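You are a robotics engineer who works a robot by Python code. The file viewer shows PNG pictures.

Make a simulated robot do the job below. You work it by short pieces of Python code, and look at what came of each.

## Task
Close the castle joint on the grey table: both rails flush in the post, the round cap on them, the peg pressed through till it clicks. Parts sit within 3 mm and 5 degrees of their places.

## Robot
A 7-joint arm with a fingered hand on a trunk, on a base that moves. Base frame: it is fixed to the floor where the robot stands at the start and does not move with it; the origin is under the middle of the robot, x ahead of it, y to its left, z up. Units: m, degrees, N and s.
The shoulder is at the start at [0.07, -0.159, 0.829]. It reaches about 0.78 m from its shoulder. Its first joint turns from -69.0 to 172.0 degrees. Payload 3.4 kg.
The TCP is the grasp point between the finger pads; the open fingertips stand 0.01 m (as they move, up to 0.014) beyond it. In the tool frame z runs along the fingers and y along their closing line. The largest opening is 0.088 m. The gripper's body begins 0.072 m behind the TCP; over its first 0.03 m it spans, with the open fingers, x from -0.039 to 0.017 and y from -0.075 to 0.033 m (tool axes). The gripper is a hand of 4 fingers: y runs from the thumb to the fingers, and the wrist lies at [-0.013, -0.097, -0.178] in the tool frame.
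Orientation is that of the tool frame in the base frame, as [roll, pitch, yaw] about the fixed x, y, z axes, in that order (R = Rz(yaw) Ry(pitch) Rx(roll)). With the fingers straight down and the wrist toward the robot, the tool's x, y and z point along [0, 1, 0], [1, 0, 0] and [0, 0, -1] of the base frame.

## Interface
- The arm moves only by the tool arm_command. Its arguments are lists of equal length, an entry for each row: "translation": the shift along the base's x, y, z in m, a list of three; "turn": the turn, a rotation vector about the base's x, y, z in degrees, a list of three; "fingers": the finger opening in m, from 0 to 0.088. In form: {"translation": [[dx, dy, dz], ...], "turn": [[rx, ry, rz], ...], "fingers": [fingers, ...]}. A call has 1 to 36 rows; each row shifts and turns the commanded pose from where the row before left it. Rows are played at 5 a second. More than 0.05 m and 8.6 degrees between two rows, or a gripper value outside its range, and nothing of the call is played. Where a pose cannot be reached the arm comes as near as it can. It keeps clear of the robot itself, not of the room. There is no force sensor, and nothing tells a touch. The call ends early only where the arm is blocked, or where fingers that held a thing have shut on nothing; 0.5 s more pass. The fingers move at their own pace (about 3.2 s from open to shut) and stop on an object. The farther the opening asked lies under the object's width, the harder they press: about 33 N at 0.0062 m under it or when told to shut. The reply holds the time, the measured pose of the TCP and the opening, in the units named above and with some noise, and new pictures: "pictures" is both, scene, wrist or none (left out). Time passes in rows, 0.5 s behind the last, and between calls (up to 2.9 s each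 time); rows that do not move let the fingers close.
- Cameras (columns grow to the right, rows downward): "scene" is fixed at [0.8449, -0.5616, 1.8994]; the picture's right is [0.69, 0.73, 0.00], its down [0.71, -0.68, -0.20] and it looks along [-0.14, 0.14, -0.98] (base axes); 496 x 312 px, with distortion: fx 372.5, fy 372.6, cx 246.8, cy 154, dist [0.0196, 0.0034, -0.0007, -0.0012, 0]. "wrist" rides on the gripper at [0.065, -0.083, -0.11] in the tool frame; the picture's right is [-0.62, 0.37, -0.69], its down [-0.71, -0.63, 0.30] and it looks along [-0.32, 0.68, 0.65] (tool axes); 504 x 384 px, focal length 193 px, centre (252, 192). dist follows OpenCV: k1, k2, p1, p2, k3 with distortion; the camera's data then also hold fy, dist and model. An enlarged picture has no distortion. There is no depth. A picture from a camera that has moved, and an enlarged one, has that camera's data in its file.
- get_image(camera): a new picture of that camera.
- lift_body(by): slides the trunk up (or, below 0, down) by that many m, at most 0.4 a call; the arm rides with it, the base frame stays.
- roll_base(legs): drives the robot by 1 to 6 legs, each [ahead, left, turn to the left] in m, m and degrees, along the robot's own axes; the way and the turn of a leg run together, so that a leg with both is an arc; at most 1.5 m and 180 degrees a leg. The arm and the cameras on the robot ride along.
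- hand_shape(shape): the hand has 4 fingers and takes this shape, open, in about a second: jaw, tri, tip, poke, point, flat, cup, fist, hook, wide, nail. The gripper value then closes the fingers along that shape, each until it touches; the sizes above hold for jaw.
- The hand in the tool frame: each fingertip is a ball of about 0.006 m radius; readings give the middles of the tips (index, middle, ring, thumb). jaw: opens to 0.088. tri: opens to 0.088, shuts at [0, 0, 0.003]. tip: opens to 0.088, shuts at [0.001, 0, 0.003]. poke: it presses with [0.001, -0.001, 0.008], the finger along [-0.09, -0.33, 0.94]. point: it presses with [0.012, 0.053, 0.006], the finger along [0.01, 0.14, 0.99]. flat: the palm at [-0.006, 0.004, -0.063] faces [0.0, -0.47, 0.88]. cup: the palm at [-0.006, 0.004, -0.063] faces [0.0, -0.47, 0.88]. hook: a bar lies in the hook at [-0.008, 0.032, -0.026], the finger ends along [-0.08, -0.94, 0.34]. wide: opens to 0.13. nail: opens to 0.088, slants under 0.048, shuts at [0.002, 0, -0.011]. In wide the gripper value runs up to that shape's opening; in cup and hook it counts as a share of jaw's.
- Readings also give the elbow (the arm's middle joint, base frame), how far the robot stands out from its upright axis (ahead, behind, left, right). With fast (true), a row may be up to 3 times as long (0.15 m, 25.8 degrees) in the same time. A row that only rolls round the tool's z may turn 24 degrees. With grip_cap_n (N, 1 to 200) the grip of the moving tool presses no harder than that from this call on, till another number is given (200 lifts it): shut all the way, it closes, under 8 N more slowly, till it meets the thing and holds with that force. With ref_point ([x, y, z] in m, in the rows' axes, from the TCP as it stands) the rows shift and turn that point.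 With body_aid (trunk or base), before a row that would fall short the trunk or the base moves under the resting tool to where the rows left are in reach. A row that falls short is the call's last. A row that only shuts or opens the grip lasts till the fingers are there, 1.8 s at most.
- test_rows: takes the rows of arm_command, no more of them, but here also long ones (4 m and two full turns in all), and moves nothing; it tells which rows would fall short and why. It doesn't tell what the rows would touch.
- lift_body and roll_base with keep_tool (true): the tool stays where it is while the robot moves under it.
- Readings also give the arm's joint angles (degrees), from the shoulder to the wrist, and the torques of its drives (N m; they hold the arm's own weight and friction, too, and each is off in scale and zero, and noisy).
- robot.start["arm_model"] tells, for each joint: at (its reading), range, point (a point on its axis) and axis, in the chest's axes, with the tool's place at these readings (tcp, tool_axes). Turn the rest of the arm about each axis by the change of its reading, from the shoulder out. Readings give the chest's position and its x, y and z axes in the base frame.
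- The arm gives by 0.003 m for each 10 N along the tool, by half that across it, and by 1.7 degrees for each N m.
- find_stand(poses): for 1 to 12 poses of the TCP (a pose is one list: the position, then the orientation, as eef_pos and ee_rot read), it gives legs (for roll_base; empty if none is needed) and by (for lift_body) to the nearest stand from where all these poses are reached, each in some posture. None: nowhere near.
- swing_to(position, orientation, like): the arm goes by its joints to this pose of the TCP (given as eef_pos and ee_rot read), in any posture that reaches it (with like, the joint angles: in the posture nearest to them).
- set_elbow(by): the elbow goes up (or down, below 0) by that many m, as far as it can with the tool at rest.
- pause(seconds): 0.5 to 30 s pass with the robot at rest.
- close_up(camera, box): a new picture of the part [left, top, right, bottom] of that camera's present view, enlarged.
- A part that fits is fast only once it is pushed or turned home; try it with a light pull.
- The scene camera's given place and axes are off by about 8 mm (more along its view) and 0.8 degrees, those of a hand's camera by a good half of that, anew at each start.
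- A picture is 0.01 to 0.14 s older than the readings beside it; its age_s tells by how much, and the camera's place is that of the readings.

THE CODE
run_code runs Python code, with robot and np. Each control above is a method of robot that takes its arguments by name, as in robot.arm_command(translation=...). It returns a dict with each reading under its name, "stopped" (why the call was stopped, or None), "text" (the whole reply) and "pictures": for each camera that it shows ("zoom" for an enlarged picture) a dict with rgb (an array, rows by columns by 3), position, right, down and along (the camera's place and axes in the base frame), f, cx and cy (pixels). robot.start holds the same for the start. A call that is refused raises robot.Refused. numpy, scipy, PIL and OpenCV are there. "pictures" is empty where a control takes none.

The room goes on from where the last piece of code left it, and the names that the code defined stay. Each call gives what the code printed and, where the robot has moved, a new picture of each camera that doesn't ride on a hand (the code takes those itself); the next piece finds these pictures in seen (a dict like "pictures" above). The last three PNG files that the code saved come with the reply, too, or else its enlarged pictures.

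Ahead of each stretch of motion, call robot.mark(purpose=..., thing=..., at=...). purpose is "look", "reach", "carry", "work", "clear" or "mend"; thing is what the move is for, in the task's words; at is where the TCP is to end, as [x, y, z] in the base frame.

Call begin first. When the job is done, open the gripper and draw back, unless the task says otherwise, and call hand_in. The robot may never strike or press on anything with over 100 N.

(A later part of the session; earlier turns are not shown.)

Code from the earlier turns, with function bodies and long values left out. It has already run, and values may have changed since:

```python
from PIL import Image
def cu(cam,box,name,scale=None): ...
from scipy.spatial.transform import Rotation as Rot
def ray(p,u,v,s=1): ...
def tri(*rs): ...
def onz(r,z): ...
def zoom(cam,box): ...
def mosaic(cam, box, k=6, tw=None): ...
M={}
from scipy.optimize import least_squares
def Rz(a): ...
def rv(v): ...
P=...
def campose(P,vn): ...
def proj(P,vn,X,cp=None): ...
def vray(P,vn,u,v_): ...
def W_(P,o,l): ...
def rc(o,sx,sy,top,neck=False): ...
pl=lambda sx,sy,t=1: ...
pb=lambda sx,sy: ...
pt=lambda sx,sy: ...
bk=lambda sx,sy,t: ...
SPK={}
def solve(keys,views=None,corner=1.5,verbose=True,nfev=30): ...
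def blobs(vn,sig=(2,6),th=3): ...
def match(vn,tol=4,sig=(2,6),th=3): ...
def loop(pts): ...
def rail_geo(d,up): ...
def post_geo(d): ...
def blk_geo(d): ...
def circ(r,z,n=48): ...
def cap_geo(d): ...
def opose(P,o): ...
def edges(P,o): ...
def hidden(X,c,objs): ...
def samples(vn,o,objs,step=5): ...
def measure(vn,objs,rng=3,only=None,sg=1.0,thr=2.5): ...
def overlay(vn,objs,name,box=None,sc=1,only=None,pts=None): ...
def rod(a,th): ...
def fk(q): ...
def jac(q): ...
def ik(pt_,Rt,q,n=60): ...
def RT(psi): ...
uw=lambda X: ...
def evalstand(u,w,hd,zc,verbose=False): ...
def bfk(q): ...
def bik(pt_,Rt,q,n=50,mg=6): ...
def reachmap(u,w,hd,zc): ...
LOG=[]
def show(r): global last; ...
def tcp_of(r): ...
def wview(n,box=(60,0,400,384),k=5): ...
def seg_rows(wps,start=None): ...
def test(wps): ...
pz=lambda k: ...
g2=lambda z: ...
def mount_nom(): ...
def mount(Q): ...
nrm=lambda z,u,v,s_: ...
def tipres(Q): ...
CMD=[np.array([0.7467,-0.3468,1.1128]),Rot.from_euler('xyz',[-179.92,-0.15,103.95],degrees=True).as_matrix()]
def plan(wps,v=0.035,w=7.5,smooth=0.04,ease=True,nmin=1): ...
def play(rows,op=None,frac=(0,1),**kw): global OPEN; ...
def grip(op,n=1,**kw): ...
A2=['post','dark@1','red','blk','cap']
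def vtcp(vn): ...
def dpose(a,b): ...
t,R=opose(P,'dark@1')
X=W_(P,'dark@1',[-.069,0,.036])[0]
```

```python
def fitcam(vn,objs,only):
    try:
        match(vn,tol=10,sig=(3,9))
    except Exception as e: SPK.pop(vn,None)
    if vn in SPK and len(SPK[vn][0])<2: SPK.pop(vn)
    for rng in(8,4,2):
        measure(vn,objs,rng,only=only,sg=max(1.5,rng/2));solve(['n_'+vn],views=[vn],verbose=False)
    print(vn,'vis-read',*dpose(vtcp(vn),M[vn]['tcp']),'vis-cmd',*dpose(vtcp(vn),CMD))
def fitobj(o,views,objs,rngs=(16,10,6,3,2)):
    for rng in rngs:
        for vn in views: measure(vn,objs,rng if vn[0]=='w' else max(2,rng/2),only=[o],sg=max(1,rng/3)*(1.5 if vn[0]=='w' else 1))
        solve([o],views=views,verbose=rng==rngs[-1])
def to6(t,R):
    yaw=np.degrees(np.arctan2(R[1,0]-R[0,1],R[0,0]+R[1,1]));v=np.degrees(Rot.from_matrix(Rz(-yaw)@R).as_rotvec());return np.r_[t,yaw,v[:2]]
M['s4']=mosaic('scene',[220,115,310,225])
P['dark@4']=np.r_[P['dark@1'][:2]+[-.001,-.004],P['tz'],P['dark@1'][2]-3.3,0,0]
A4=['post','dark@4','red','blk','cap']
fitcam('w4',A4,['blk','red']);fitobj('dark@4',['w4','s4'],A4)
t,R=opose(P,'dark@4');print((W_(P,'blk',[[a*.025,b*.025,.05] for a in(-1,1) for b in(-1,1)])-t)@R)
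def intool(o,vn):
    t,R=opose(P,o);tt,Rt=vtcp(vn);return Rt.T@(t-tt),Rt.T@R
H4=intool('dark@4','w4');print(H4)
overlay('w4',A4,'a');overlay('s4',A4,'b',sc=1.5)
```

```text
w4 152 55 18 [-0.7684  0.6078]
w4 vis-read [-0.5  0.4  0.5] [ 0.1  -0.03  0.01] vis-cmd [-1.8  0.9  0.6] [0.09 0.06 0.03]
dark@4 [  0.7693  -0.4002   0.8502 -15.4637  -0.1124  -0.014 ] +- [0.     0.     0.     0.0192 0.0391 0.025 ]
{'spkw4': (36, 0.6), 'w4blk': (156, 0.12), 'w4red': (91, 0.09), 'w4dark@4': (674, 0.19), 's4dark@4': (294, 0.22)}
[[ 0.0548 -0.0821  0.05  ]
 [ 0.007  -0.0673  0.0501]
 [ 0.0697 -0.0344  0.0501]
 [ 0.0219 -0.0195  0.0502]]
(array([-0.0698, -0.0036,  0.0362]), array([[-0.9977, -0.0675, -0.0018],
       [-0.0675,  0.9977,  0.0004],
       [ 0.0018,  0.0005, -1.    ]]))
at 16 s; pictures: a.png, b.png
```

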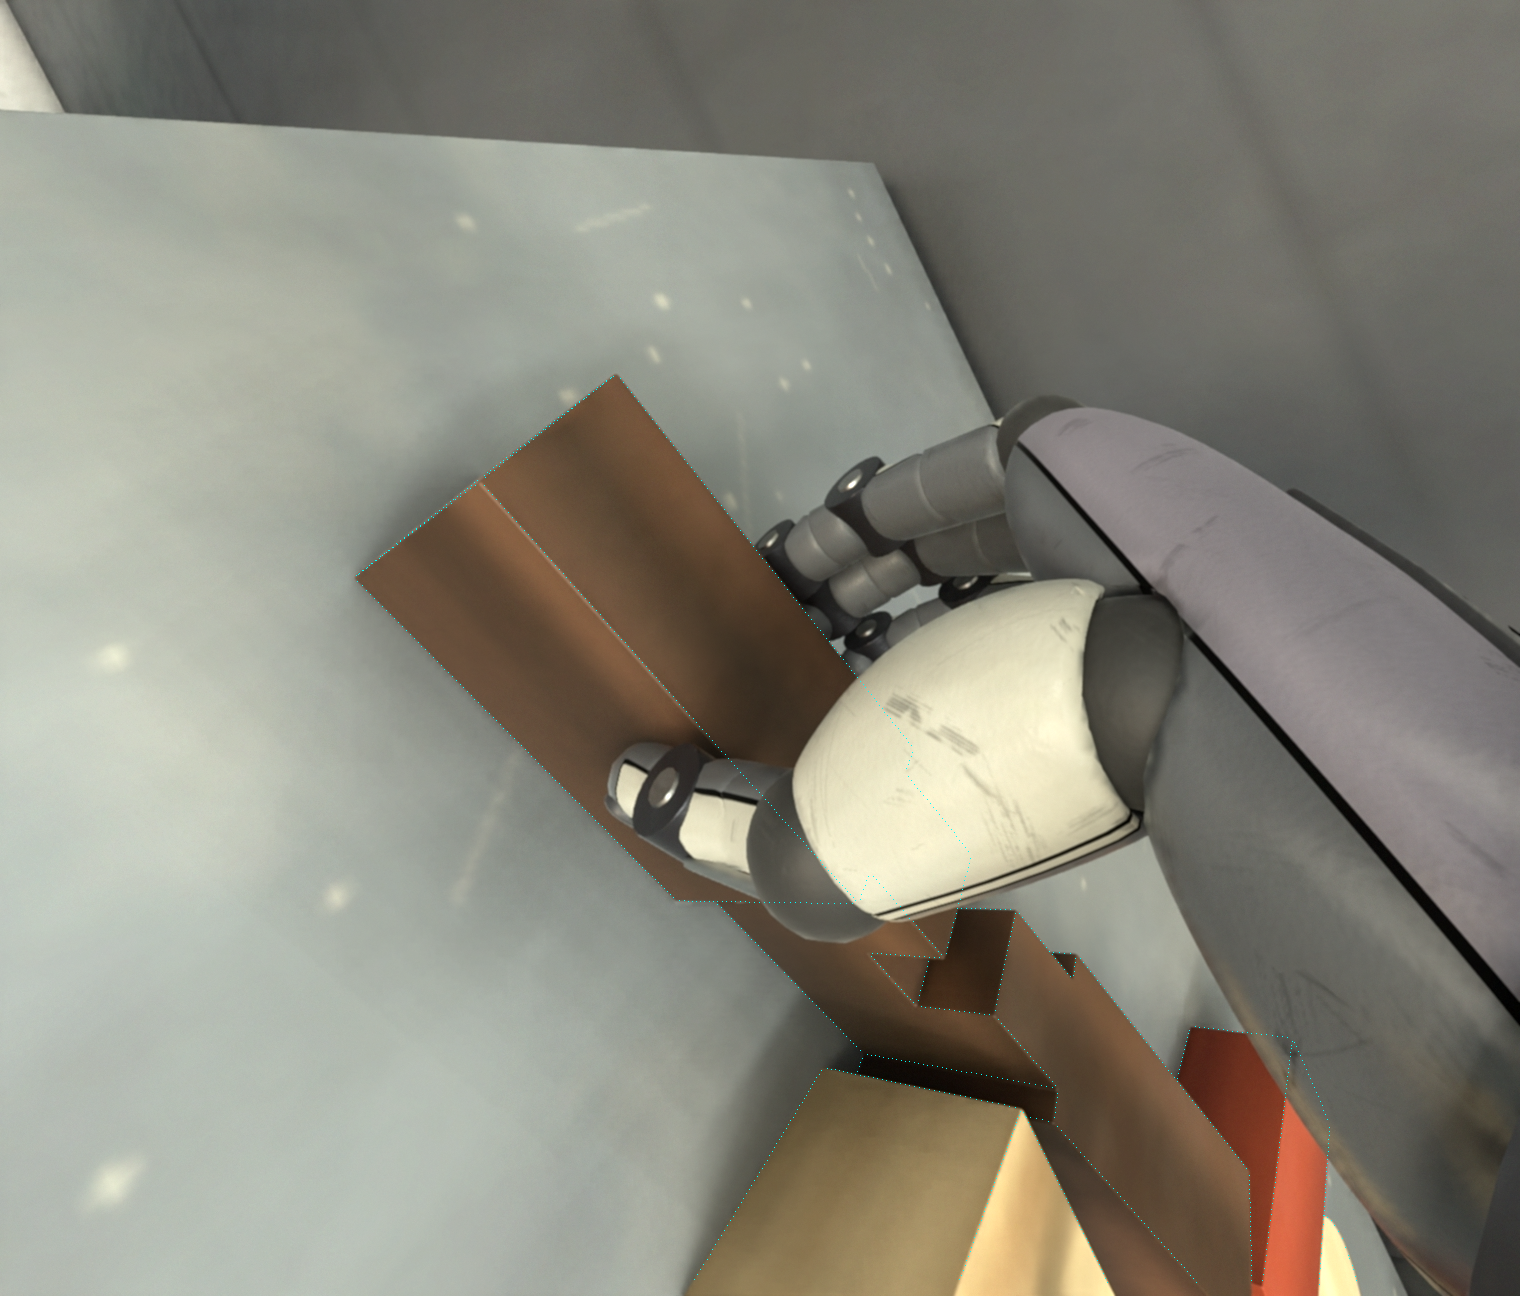

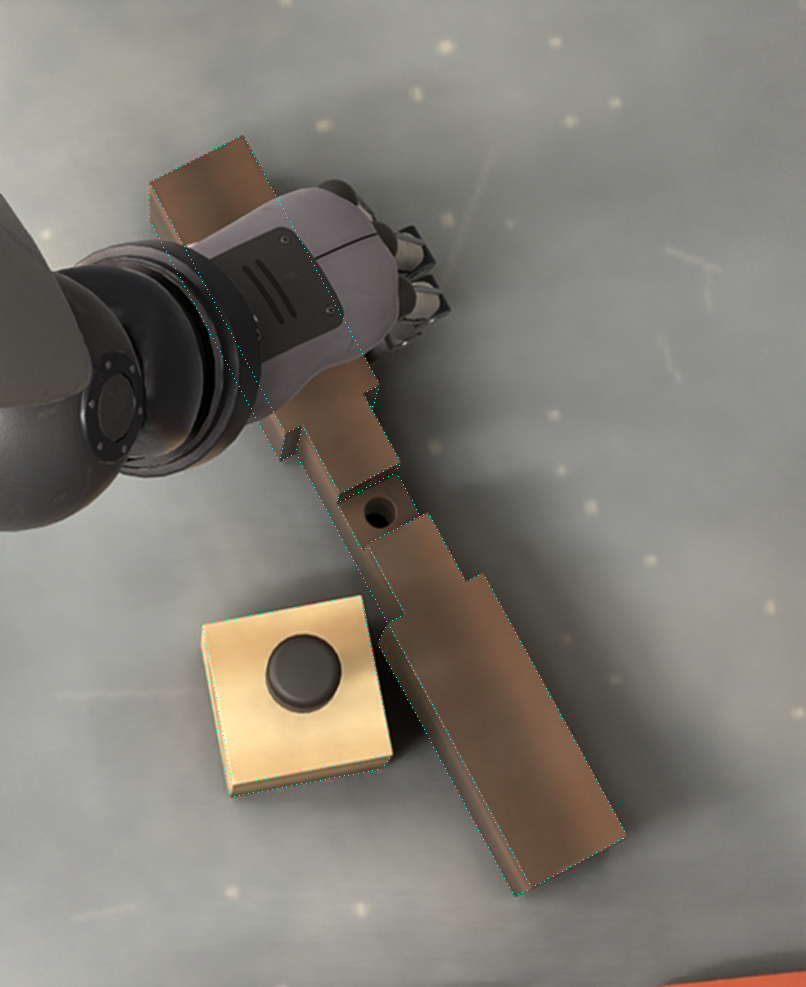

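```python
robot.mark(purpose='carry',thing='dark rail',at=W_(P,'post',[.07,0,.125])[0].tolist())
play(plan([(CMD[0]+[0,.004,.04],CMD[1])],v=0.015))
def predict(o,H,vn):
    tt,Rt=vtcp(vn);P[o]=to6(tt+Rt@H[0],Rt@H[1])
wview('w5',(60,60,440,384),k=4);predict('dark@5',H4,'w5')
A5=['post','dark@5','red','blk','cap'];overlay('w5',A5,'a')
```

```text
{'stopped': None, 'time_s': 17.4, 'eef_pos': [0.7048, -0.3803, 0.9266], 'ee_rot': [-179.9, 0.0, 168.2], 'opening': 0.0247, 'joint angles': [147.8, 33.6, -19.3, 103.5, 30.9, -44.0, -123.3], 'joint torques': [8.75, -5.65, 2.21, -3.49, 0.28, -0.3, 0.06], 'robot x, y, heading': [0.219, -0.2052, 14.1], 'chest position': [0.2167, -0.2054, 1.1476]}
5 rows; err mm [ 1.4 -0.8  0.9] deg [ 0.1   0.17 -0.18]
w5 cam in tool [ 0.0662 -0.0814 -0.1117] [-0.6198  0.3711 -0.6915] [-0.3218  0.6835  0.6552]
at 17 s; pictures: scene, a.png
```

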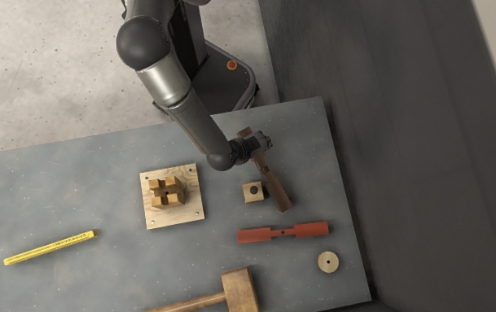

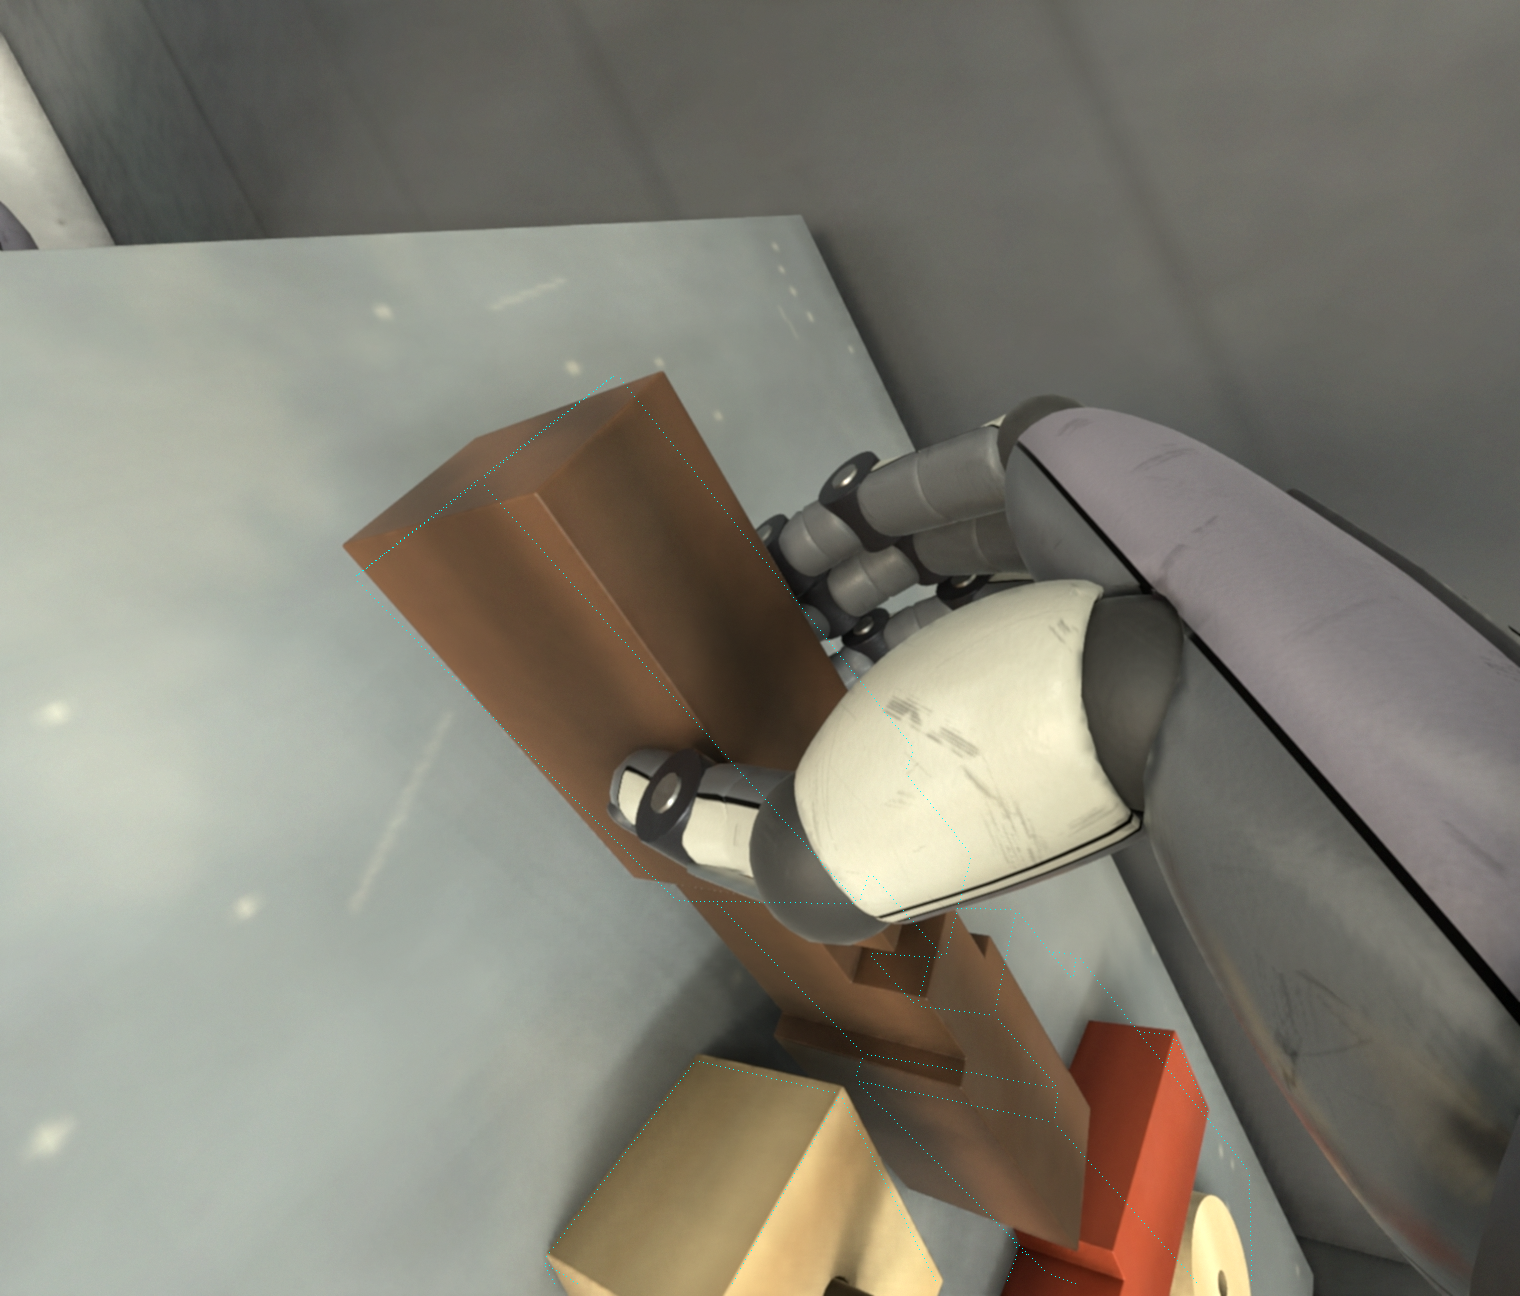

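```python
print(last['fingertips'])
M['s5']=mosaic('scene',[220,115,310,225])
def pnp(o,obs):
    def res(x):
        Q=dict(P);Q[o]=x;t,R=opose(Q,o);return np.concatenate([proj(Q,vn,R@np.array(l)+t)[0]-(u,v) for vn,l,u,v in obs]+[(x-P[o])/[.02,.02,.02,10,10,10]])
    r=least_squares(res,P[o].copy(),x_scale='jac');P[o]=r.x;print(o,r.x,np.abs(r.fun).max())
fitcam('w5',A5,['blk','red'])
L,Wd,Hh=P['darkd'][:3]
pnp('dark@5',[('w5',[-L,Wd,Hh],664,371),('w5',[-L,-Wd,Hh],535,493),('w5',[-L,-Wd,0],343,545),('w5',[-L,Wd,0],477,437),('w5',[L,Wd,Hh],1090,1107),('w5',[L,-Wd,Hh],1079,1250)])
fitobj('dark@5',['w5','s5'],A5,(6,3,2))
t,R=opose(P,'dark@5');print('far end',R@[L,0,0]+t,P['tz']);print(intool('dark@5','w5'))
```

```text
[[0.0054, 0.0204, 0.0022], [-0.0096, 0.0203, 0.0034], [-0.0233, 0.0205, 0.0003], [0.0015, -0.0199, 0.0018]]
w5 152 67 16 [ 0.0764 -4.5479]
w5 vis-read [-1.1  0.6  1. ] [-0.03  0.06  0.07] vis-cmd [ 0.3 -0.1  1.9] [ 0.07  0.23 -0.11]
dark@5 [  0.7636  -0.3933   0.877  -13.5079  -0.0967  12.2237] 1.2046674863913016
dark@5 [  0.7634  -0.3937   0.8768 -13.5762  -0.7485  12.2023] +- [0.     0.     0.     0.0168 0.0405 0.0235]
{'spkw5': (32, 0.39), 'w5blk': (181, 0.11), 'w5red': (44, 0.1), 'w5dark@5': (583, 0.14), 's5dark@5': (300, 0.28)}
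far end [ 0.8813 -0.4224  0.8506] [0.8504]
(array([-0.0613, -0.0015,  0.0507]), array([[-0.9771, -0.0308, -0.2107],
       [-0.0324,  0.9995,  0.0037],
       [ 0.2105,  0.0105, -0.9775]]))
at 17 s; pictures: 222_zoom.png, 223_zoom.png, 224_zoom.png
```

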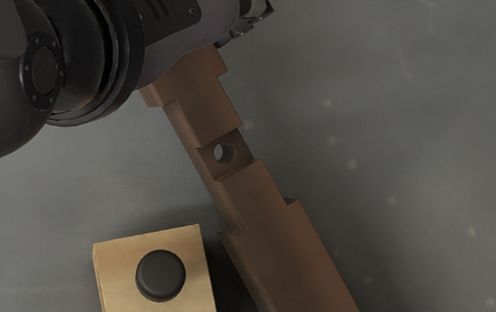

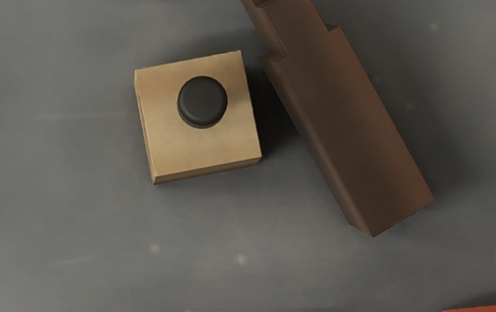

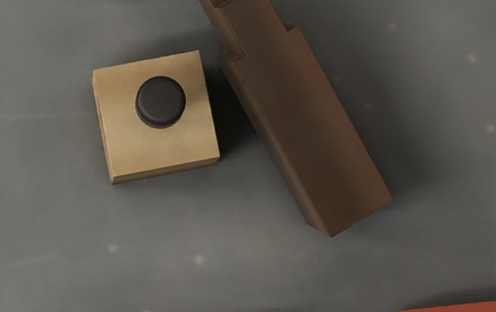

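```python
X=CMD[0]+[-.008,.012,-.0405]
robot.mark(purpose='mend',thing='dark rail',at=X.tolist())
play(plan([(X,CMD[1])],v=0.014))
print(last['fingertips'])
grip(0.05)
show(robot.hand_shape(shape='tri'));OPEN=0.088;print(last['fingertips'])
wview('w6',(60,60,440,384),k=4);M['s6']=mosaic('scene',[220,110,310,225])
predict('dark@6',H4,'w6');A6=['post','dark@6','red','blk','cap']
fitcam('w6',A6,['blk','red']);fitobj('dark@6',['w6','s6'],A6,(24,16,10,6,3,2))
overlay('w6',A6,'a');overlay('s6',A6,'b',sc=1.5)
```

```text
{'stopped': None, 'time_s': 19.0, 'eef_pos': [0.6942, -0.3659, 0.8871], 'ee_rot': [-179.8, 0.4, 168.2], 'opening': 0.024, 'joint angles': [142.7, 37.7, -15.0, 105.7, 31.4, -36.4, -126.8], 'joint torques': [8.35, -4.27, 2.5, -2.38, 0.2, -0.41, 0.07], 'robot x, y, heading': [0.219, -0.2052, 14.1], 'chest position': [0.2165, -0.2054, 1.1476]}
5 rows; err mm [-1.2  1.6  1.9] deg [-0.08 -0.2  -0.18]
[[0.004, 0.0197, 0.0038], [-0.0102, 0.0202, 0.0024], [-0.0229, 0.0192, 0.0009], [0.0008, -0.0209, 0.0021]]
{'stopped': None, 'time_s': 20.2, 'eef_pos': [0.6939, -0.366, 0.8867], 'ee_rot': [-179.8, 0.3, 168.3], 'opening': 0.0488, 'joint angles': [142.6, 37.7, -15.0, 105.6, 31.3, -36.6, -126.8], 'joint torques': [8.08, -5.07, 2.15, -2.47, 0.19, -0.2, 0.11], 'robot x, y, heading': [0.219, -0.2052, 14.1], 'chest position': [0.2164, -0.2052, 1.1476]}
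1 rows; err mm [-1.5  1.5  1.5] deg [-0.06 -0.1  -0.08]
[[0.005, 0.0304, 0.0027], [-0.01, 0.0304, 0.0034], [-0.0235, 0.0312, -0.0003], [-0.0001, -0.0324, 0.0021]]
{'stopped': None, 'time_s': 21.1, 'eef_pos': [0.6939, -0.3661, 0.8867], 'ee_rot': [-179.7, 0.3, 168.3], 'opening': 0.0799, 'joint angles': [142.6, 37.7, -15.0, 105.6, 31.3, -36.6, -126.8], 'joint torques': [8.06, -4.39, 1.99, -2.26, 0.2, -0.23, 0.07], 'robot x, y, heading': [0.219, -0.2052, 14.1], 'chest position': [0.2163, -0.2053, 1.1476]}
[[0.0073, 0.0488, 0.0013], [-0.0076, 0.0498, 0.0034], [-0.0204, -0.0059, -0.042], [0.0009, -0.0497, 0.0007]]
w6 cam in tool [ 0.0659 -0.0828 -0.1092] [-0.6207  0.3678 -0.6924] [-0.3231  0.6847  0.6534]
w6 152 49 15 [-3.8459 -1.8247]
w6 vis-read [-0.5  0.2  0.2] [0.17 0.13 0.01] vis-cmd [-1.9  1.7  1.7] [ 0.02  0.04 -0.07]
dark@6 [  0.7599  -0.3875   0.8503 -12.1897  -0.2598  -0.0111] +- [0.     0.     0.     0.0155 0.0359 0.0241]
{'spkw6': (30, 0.49), 'w6blk': (84, 0.16), 'w6red': (89, 0.07), 'w6dark@6': (646, 0.14), 's6dark@6': (287, 0.22)}
at 21 s; pictures: scene, a.png, b.png
```

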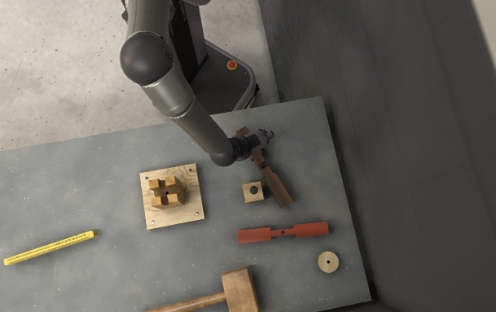

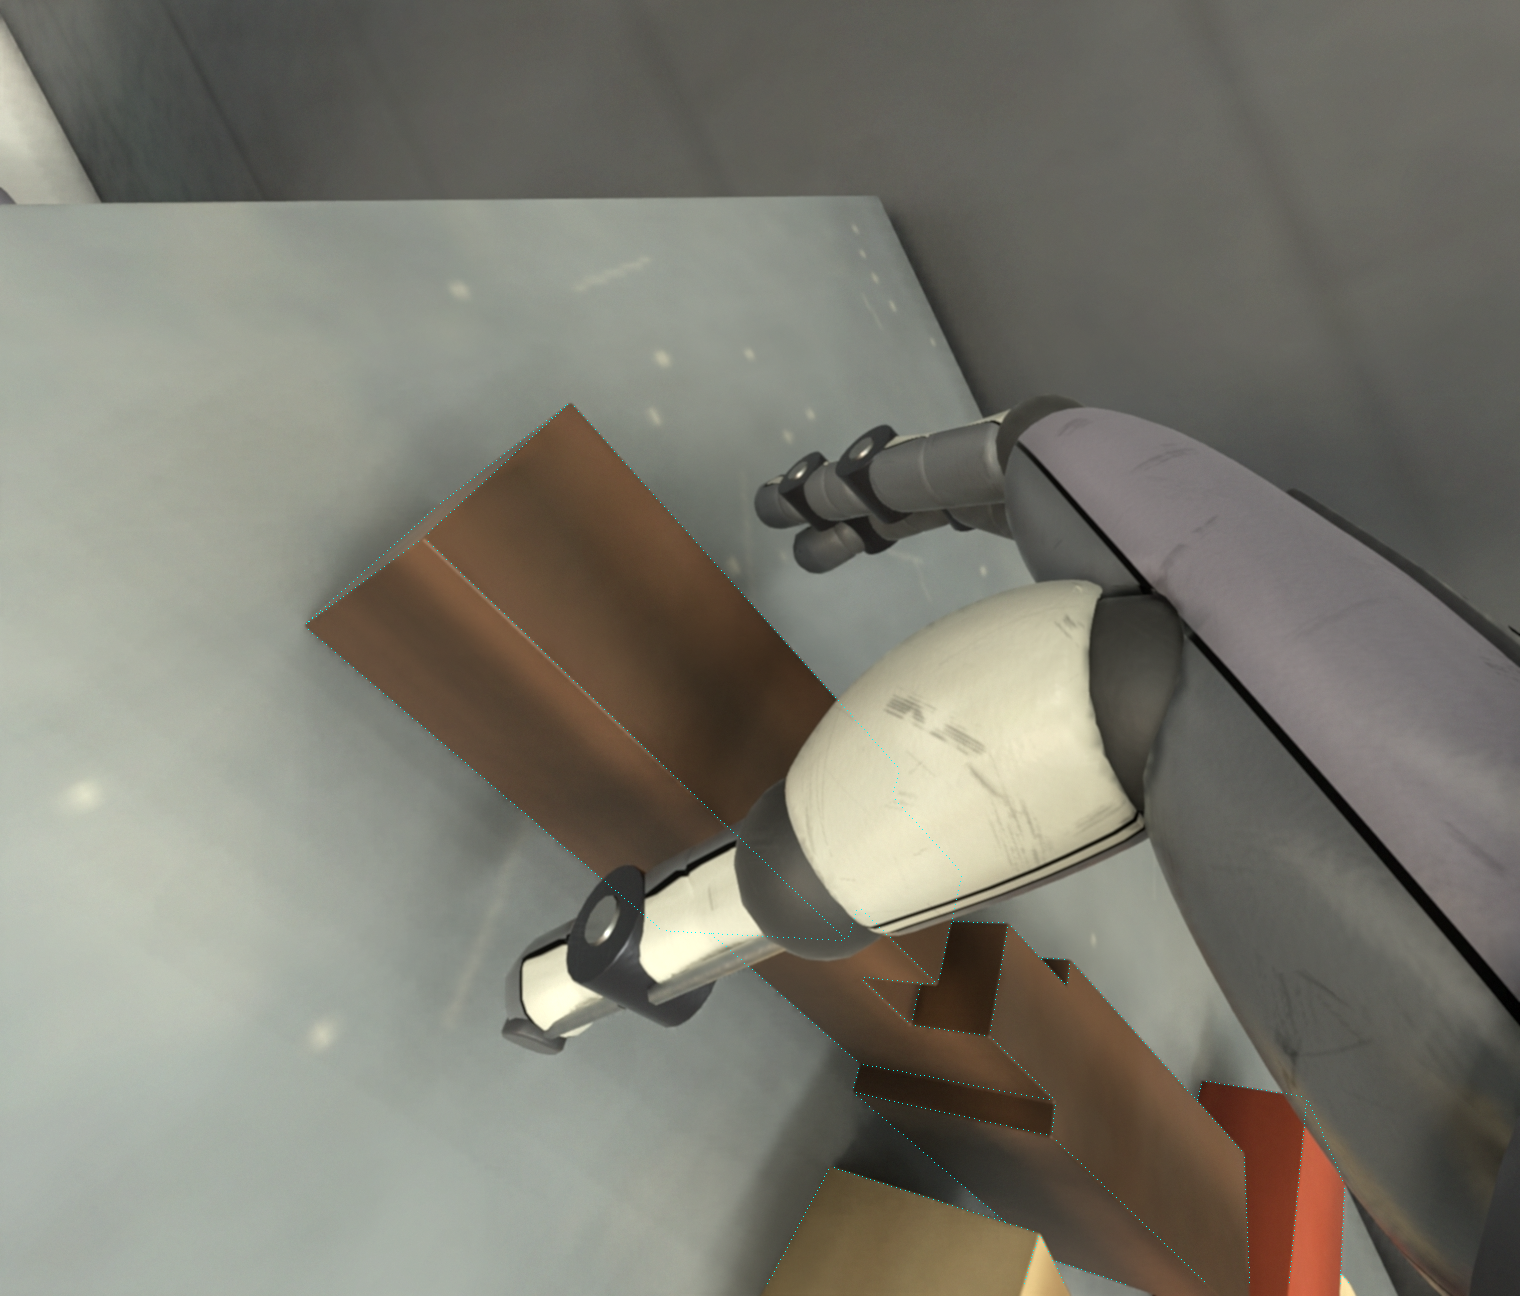

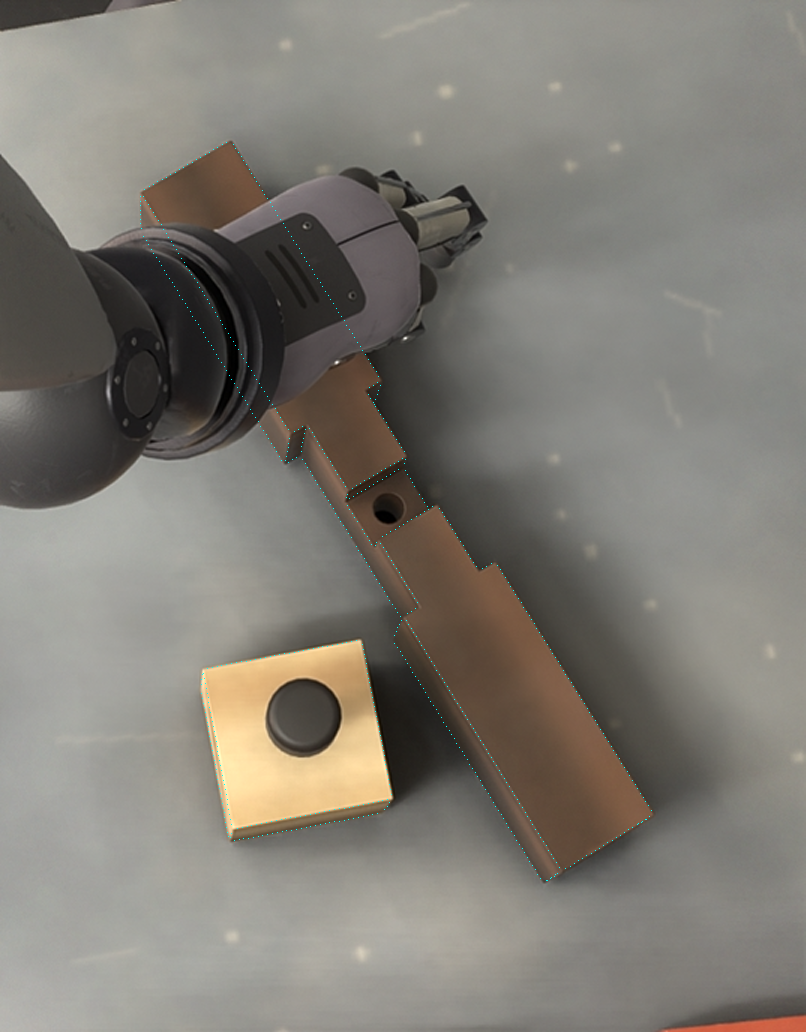

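```python
t,R=opose(P,'dark@6');R=Rz(P['dark@6'][3]);X=t+R@[-.0192,0,.0445]
robot.mark(purpose='mend',thing='dark rail',at=X.tolist())
play(plan([(X-[-.0003,.0008,.0008],rv([-.05,-.05,0])@RT(P['dark@6'][3]+90))],v=0.014),0.04)
wview('w7',(60,60,440,384),k=4);fitcam('w7',A6,['blk','red','dark@6'])
def tips_in(o,vn):
    tt,Rt=vtcp(vn);t,R=opose(P,o);print('tcp',(tt-t)@R,'\ntips',(np.array(last['fingertips'])@Rt.T+tt-t)@R)
tips_in('dark@6','w7');print(last['fingertips'])
tt,Rt=vtcp('w7');overlay('w7',A6,'a',pts=np.array(last['fingertips'])@Rt.T+tt)
```

```text
{'stopped': None, 'time_s': 23.4, 'eef_pos': [0.7405, -0.3839, 0.894], 'ee_rot': [-179.8, 0.1, 167.8], 'opening': 0.0359, 'joint angles': [135.6, 35.7, -12.9, 91.7, 31.5, -45.4, -122.8], 'joint torques': [9.05, -4.39, 1.85, -2.83, 0.21, -0.15, 0.08], 'robot x, y, heading': [0.219, -0.2052, 14.1], 'chest position': [0.2165, -0.2052, 1.1479]}
6 rows; err mm [-1.   0.4 -0. ] deg [-0.17 -0.01 -0.01]
w7 cam in tool [ 0.0649 -0.0827 -0.1102] [-0.62    0.3685 -0.6926] [-0.3228  0.6848  0.6534]
w7 152 74 16 [-2.5295 -2.3835]
w7 vis-read [0.5 0.5 0.5] [0.01 0.04 0.04] vis-cmd [-0.5  0.9  0.5] [-0.15  0.03  0.03]
tcp [-0.0194 -0.0001  0.0442] 
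tips [[-0.0256  0.024   0.041 ]
 [-0.012   0.0241  0.0414]
 [ 0.002  -0.0062  0.0909]
 [-0.0206 -0.0219  0.0418]]
[[0.0062, 0.0241, 0.0032], [-0.0074, 0.0242, 0.0028], [-0.0214, -0.006, -0.0467], [0.0012, -0.0218, 0.0024]]
at 23 s; pictures: scene, a.png
```

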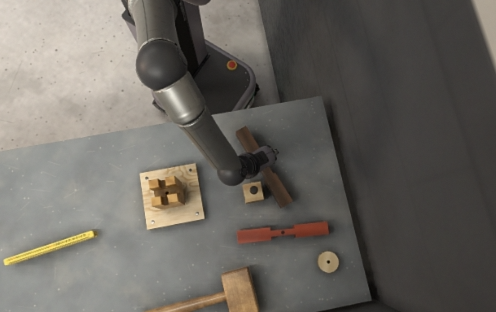

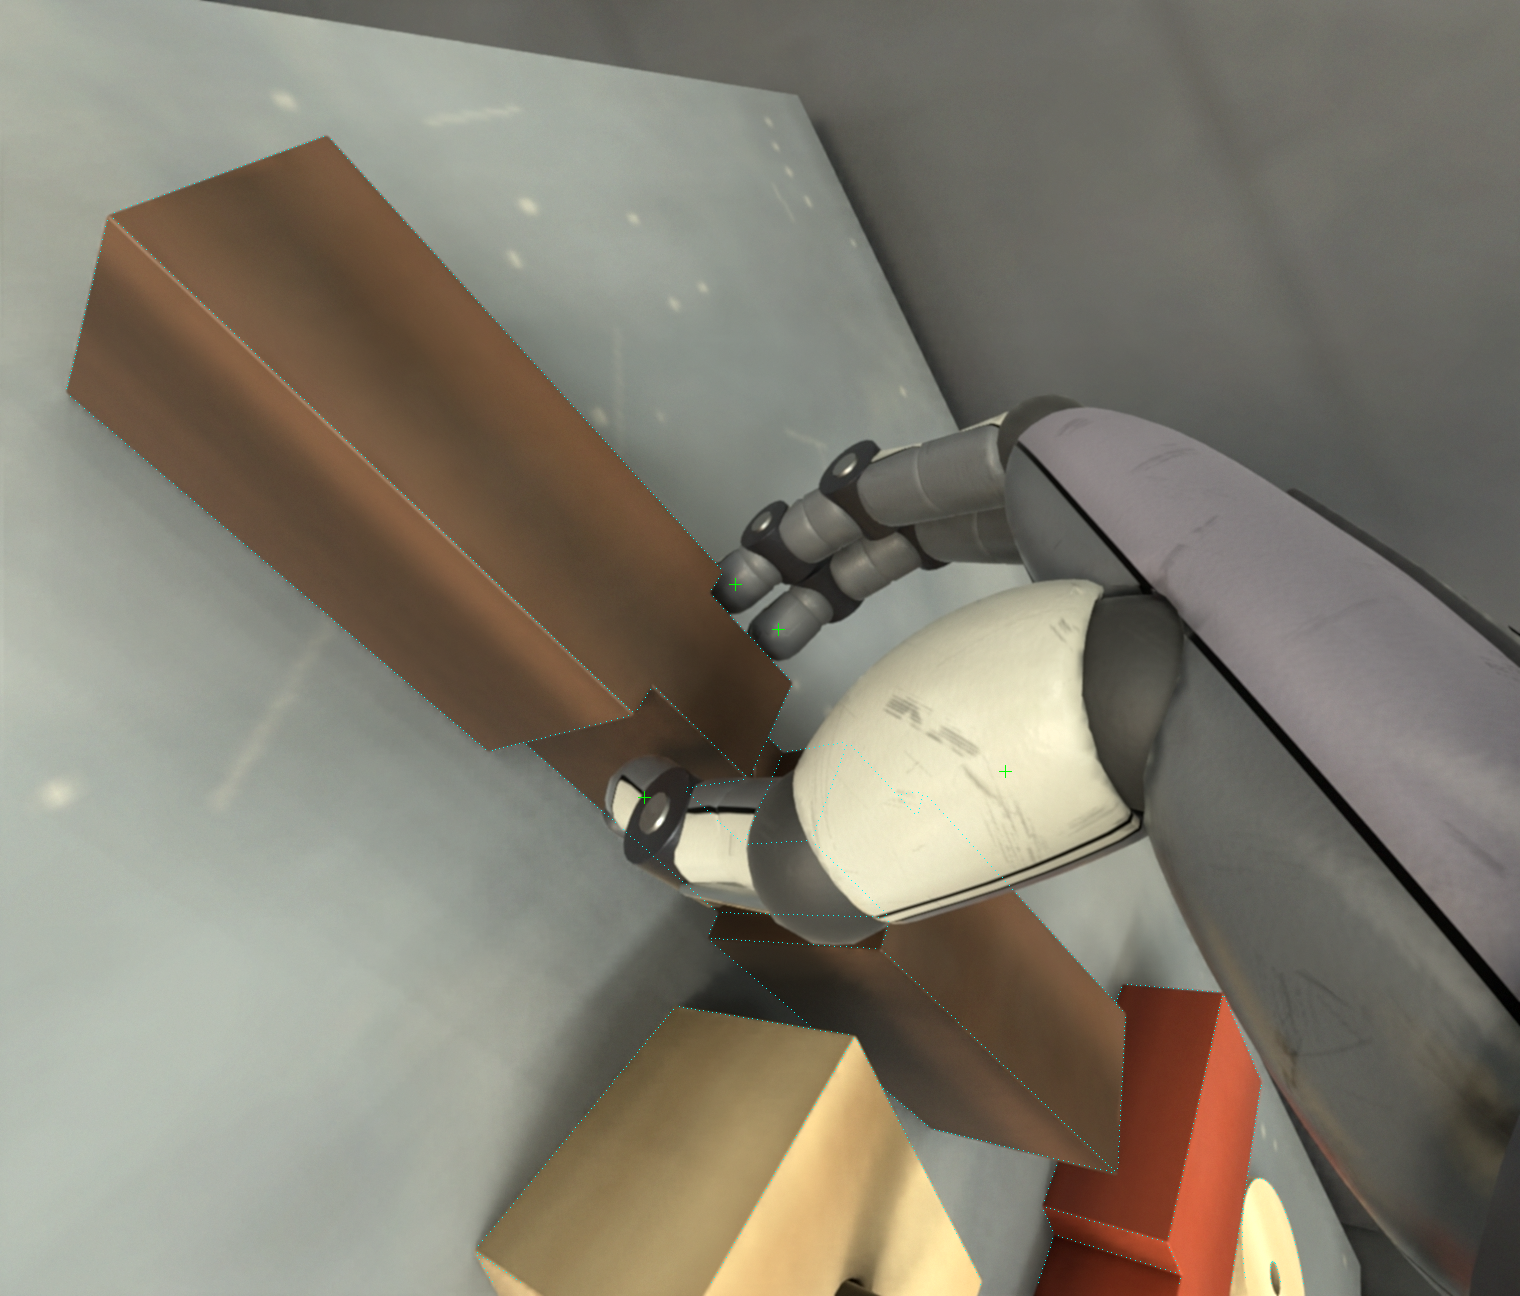

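```python
grip(0.0)
q=zoom('wrist',[180,150,348,278]);Image.fromarray(q['rgb']).resize((1008,768),Image.BICUBIC).save('b.png')
if 0.008<last['opening']<0.024:
    robot.mark(purpose='carry',thing='dark rail',at=W_(P,'post',[.019,0,.15])[0].tolist())
    play(plan([(CMD[0]+[0,.002,.04],CMD[1])],v=0.015));print(last['fingertips'])
H7=intool('dark@6','w7')
wview('w8',(60,60,440,384),k=4);predict('dark@8',H7,'w8')
A8=['post','dark@8','red','blk','cap'];overlay('w8',A8,'a')
```

```text
{'stopped': None, 'time_s': 25.2, 'eef_pos': [0.7394, -0.3829, 0.8942], 'ee_rot': [-179.8, 0.1, 167.7], 'opening': 0.0129, 'joint angles': [135.7, 35.7, -13.0, 92.0, 31.6, -45.1, -122.8], 'joint torques': [9.61, -5.01, 2.09, -2.89, 0.26, -0.14, 0.02], 'robot x, y, heading': [0.219, -0.2052, 14.1], 'chest position': [0.2164, -0.2052, 1.1479]}
1 rows; err mm [-2.1  1.4  0.2] deg [-0.17 -0.01 -0.11]
[[0.0094, 0.0112, 0.003], [-0.0032, 0.0143, 0.0032], [-0.0207, -0.0061, -0.0514], [-0.0007, -0.0146, 0.0016]]
{'stopped': None, 'time_s': 26.7, 'eef_pos': [0.7405, -0.3825, 0.9373], 'ee_rot': [-179.8, 0.0, 167.8], 'opening': 0.0097, 'joint angles': [142.5, 32.8, -15.8, 93.5, 30.1, -48.8, -118.5], 'joint torques': [10.4, -5.36, 2.11, -4.14, 0.34, -0.34, 0.12], 'robot x, y, heading': [0.219, -0.2052, 14.1], 'chest position': [0.2167, -0.2053, 1.1478]}
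5 rows; err mm [-1.  -0.2  3.3] deg [-0.15  0.09 -0.01]
[[0.0107, 0.02, 0.0046], [-0.0084, 0.0035, -0.001], [-0.0212, -0.0038, -0.0553], [0.0029, -0.0084, -0.0008]]
w8 cam in tool [ 0.0638 -0.0828 -0.1095] [-0.6197  0.3681 -0.6933] [-0.325   0.6836  0.6534]
at 27 s; pictures: scene, b.png, a.png
```

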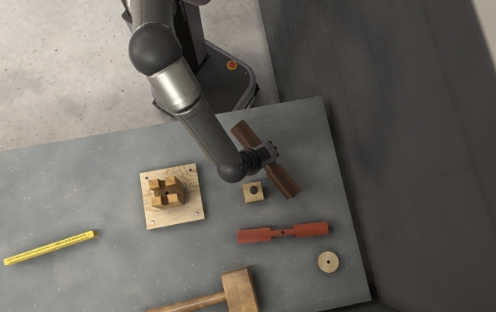

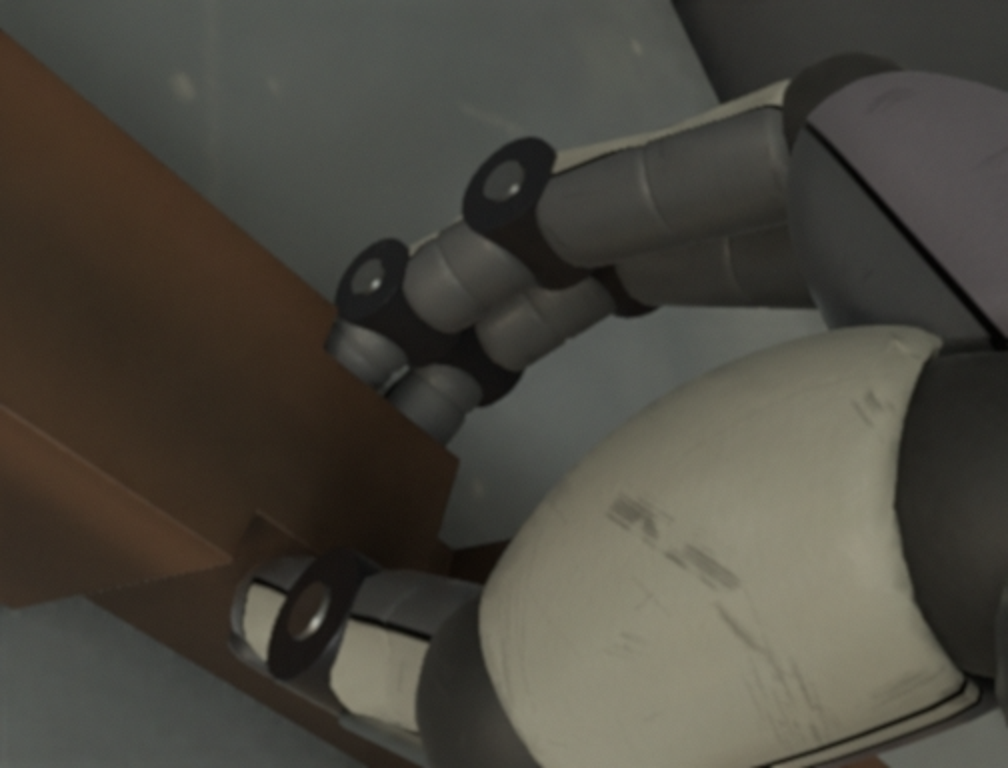

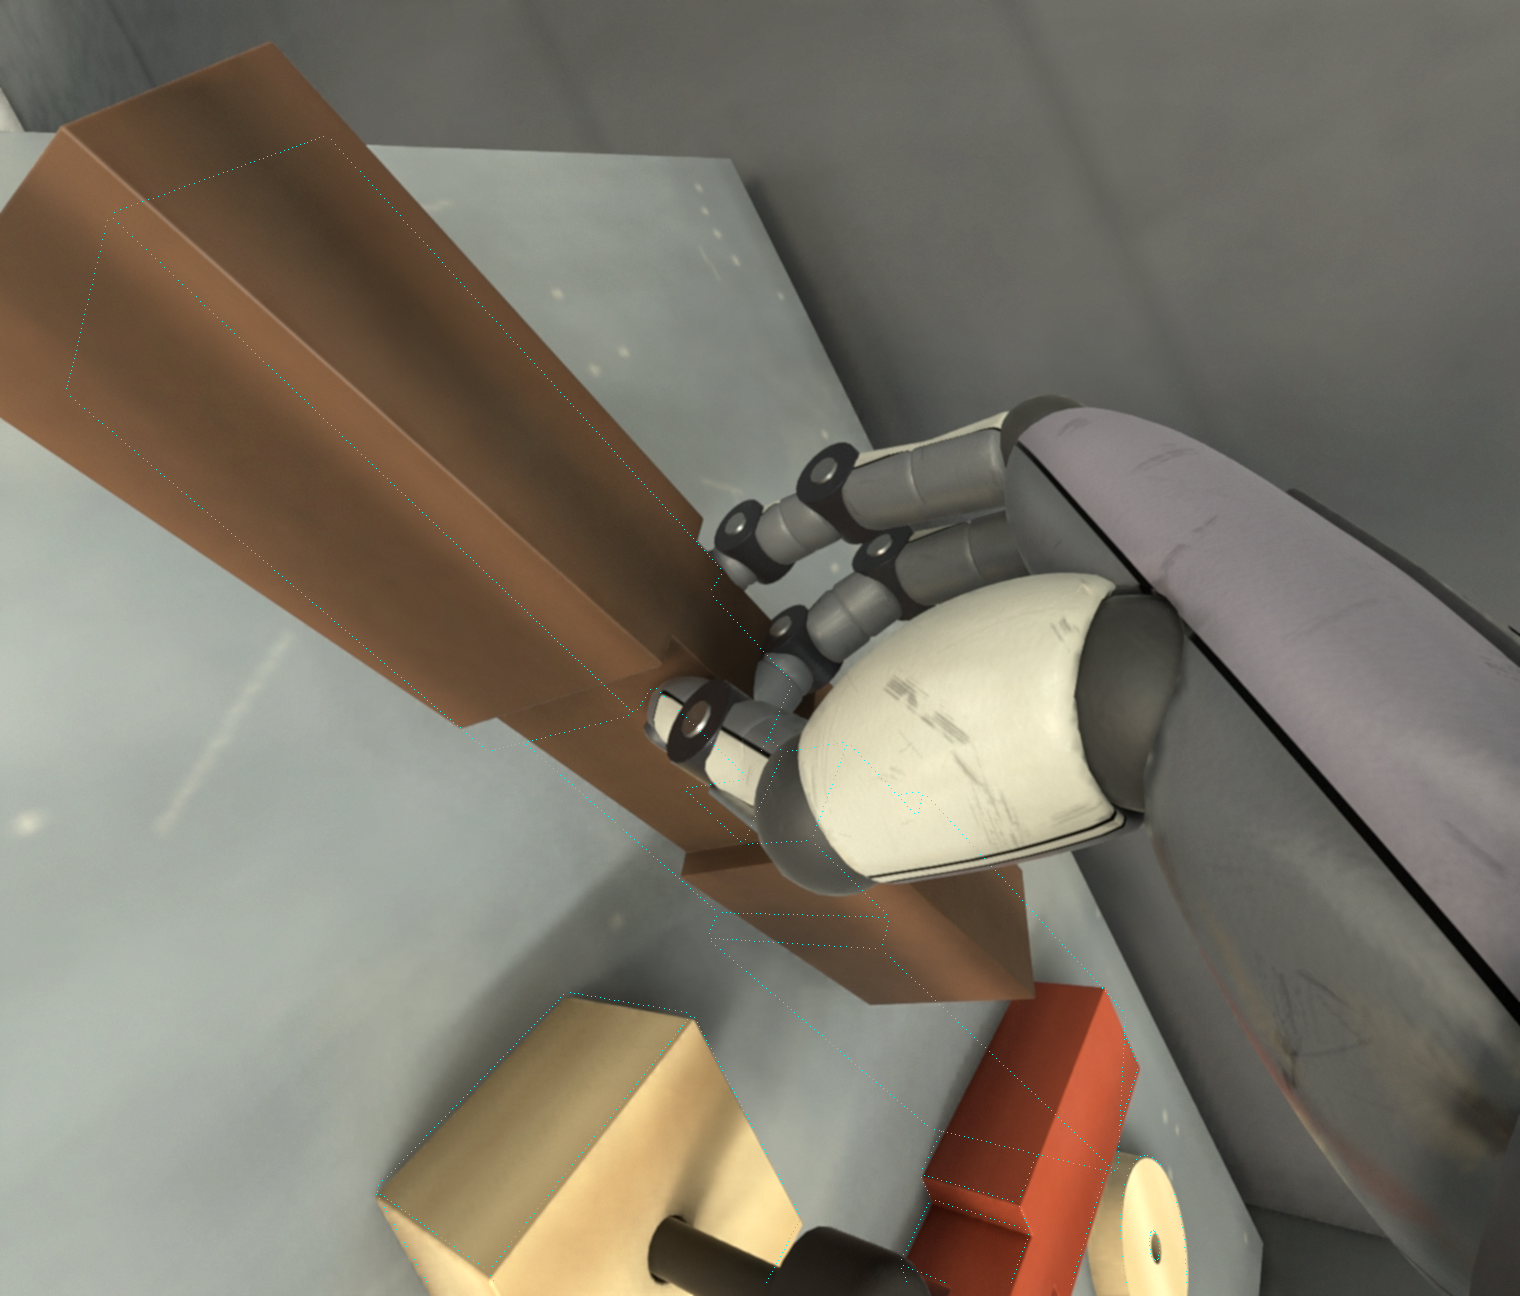

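```python
M['s8']=mosaic('scene',[220,110,310,225])
fitcam('w8',A8,['blk','red'])
nl=P['darkd'][3]
pnp('dark@8',[('w8',[-L,Wd,Hh],272,42),('w8',[-L,-Wd,Hh],61,127),('w8',[-nl,-Wd,0],461,727),('w8',[-nl,Wd,Hh],703,520),('w8',[L,-Wd,0],870,1005),('w8',[L,-Wd,Hh],1035,997),('w8',[nl,-Wd,0],681,876)])
fitobj('dark@8',['w8','s8'],A8,(6,3,2))
t,R=opose(P,'dark@8');print('far end',R@[L,Wd,0]+t,R@[L,-Wd,0]+t,P['tz']);tips_in('dark@8','w8')
for r in LOG:
    J=jac(np.array(r['joint angles']))[0];print(r['time_s'],r['joint torques'],J[2].round(3))
q=zoom('wrist',[210,180,294,244]);Image.fromarray(np.clip(q['rgb']*1.6,0,255).astype(np.uint8)).resize((1008,768),Image.BICUBIC).save('a.png')
overlay('s8',A8,'b',sc=1.5)
```

```text
w8 152 60 16 [0.0242 2.0346]
w8 vis-read [ 0.7  0.9 -0.5] [0.04 0.01 0.01] vis-cmd [-0.3  0.7  2.8] [-0.1   0.11  0.  ]
dark@8 [ 0.7484 -0.3804  0.8902 -2.2905 -9.4101  9.2147] 1.147011043597331
dark@8 [ 0.7483 -0.3806  0.8903 -2.1623 -9.7631  9.3519] +- [0.     0.     0.     0.0172 0.029  0.0257]
{'spkw8': (32, 0.46), 'w8blk': (249, 0.17), 'w8red': (139, 0.18), 'w8dark@8': (703, 0.12), 's8dark@8': (297, 0.27)}
far end [ 0.8711 -0.3705  0.8674] [ 0.8703 -0.4033  0.873 ] [0.8504]
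tcp [-0.0145 -0.009   0.0439] 
tips [[-0.021   0.0131  0.0419]
 [-0.0059 -0.0074  0.0466]
 [-0.0034 -0.0258  0.0997]
 [-0.0188 -0.0168  0.0427]]
5.2 [6.12, -0.05, -0.83, -4.34, 0.26, 0.26, 0.07] [ 0.41  -0.104 -0.078 -0.338  0.056  0.039  0.008]
7.6 [6.5, -0.73, -1.08, -4.82, 0.19, 0.13, 0.1] [ 0.41  -0.104 -0.078 -0.338  0.056  0.039  0.008]
11.2 [13.23, -2.31, 1.19, -4.09, 0.24, -0.13, 0.17] [ 0.509 -0.045  0.126 -0.241  0.082 -0.04   0.008]
13.1 [7.14, -5.03, 2.17, -2.93, 0.16, -0.25, 0.12] [ 0.358 -0.109  0.145 -0.146  0.057 -0.063  0.008]
14.6 [7.58, -4.64, 2.35, -2.89, 0.19, -0.19, 0.08] [ 0.358 -0.103  0.158 -0.125  0.051 -0.065  0.007]
15.8 [8.37, -5.34, 1.7, -2.71, 0.19, -0.25, 0.18] [ 0.358 -0.102  0.158 -0.125  0.051 -0.065  0.007]
17.4 [8.75, -5.65, 2.21, -3.49, 0.28, -0.3, 0.06] [ 0.361 -0.108  0.142 -0.151  0.058 -0.061  0.007]
19.0 [8.35, -4.27, 2.5, -2.38, 0.2, -0.41, 0.07] [ 0.355 -0.09   0.162 -0.118  0.048 -0.065  0.007]
20.2 [8.08, -5.07, 2.15, -2.47, 0.19, -0.2, 0.11] [ 0.354 -0.09   0.162 -0.118  0.049 -0.065  0.007]
21.1 [8.06, -4.39, 1.99, -2.26, 0.2, -0.23, 0.07] [ 0.354 -0.09   0.162 -0.118  0.049 -0.065  0.007]
23.4 [9.05, -4.39, 1.85, -2.83, 0.21, -0.15, 0.08] [ 0.396 -0.101  0.151 -0.159  0.059 -0.06   0.007]
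25.2 [9.61, -5.01, 2.09, -2.89, 0.26, -0.14, 0.02] [ 0.395 -0.101  0.15  -0.159  0.059 -0.06   0.007]
26.7 [10.4, -5.36, 2.11, -4.14, 0.34, -0.34, 0.12] [ 0.397 -0.11   0.143 -0.18   0.065 -0.054  0.007]
at 27 s; pictures: a.png, b.png
```

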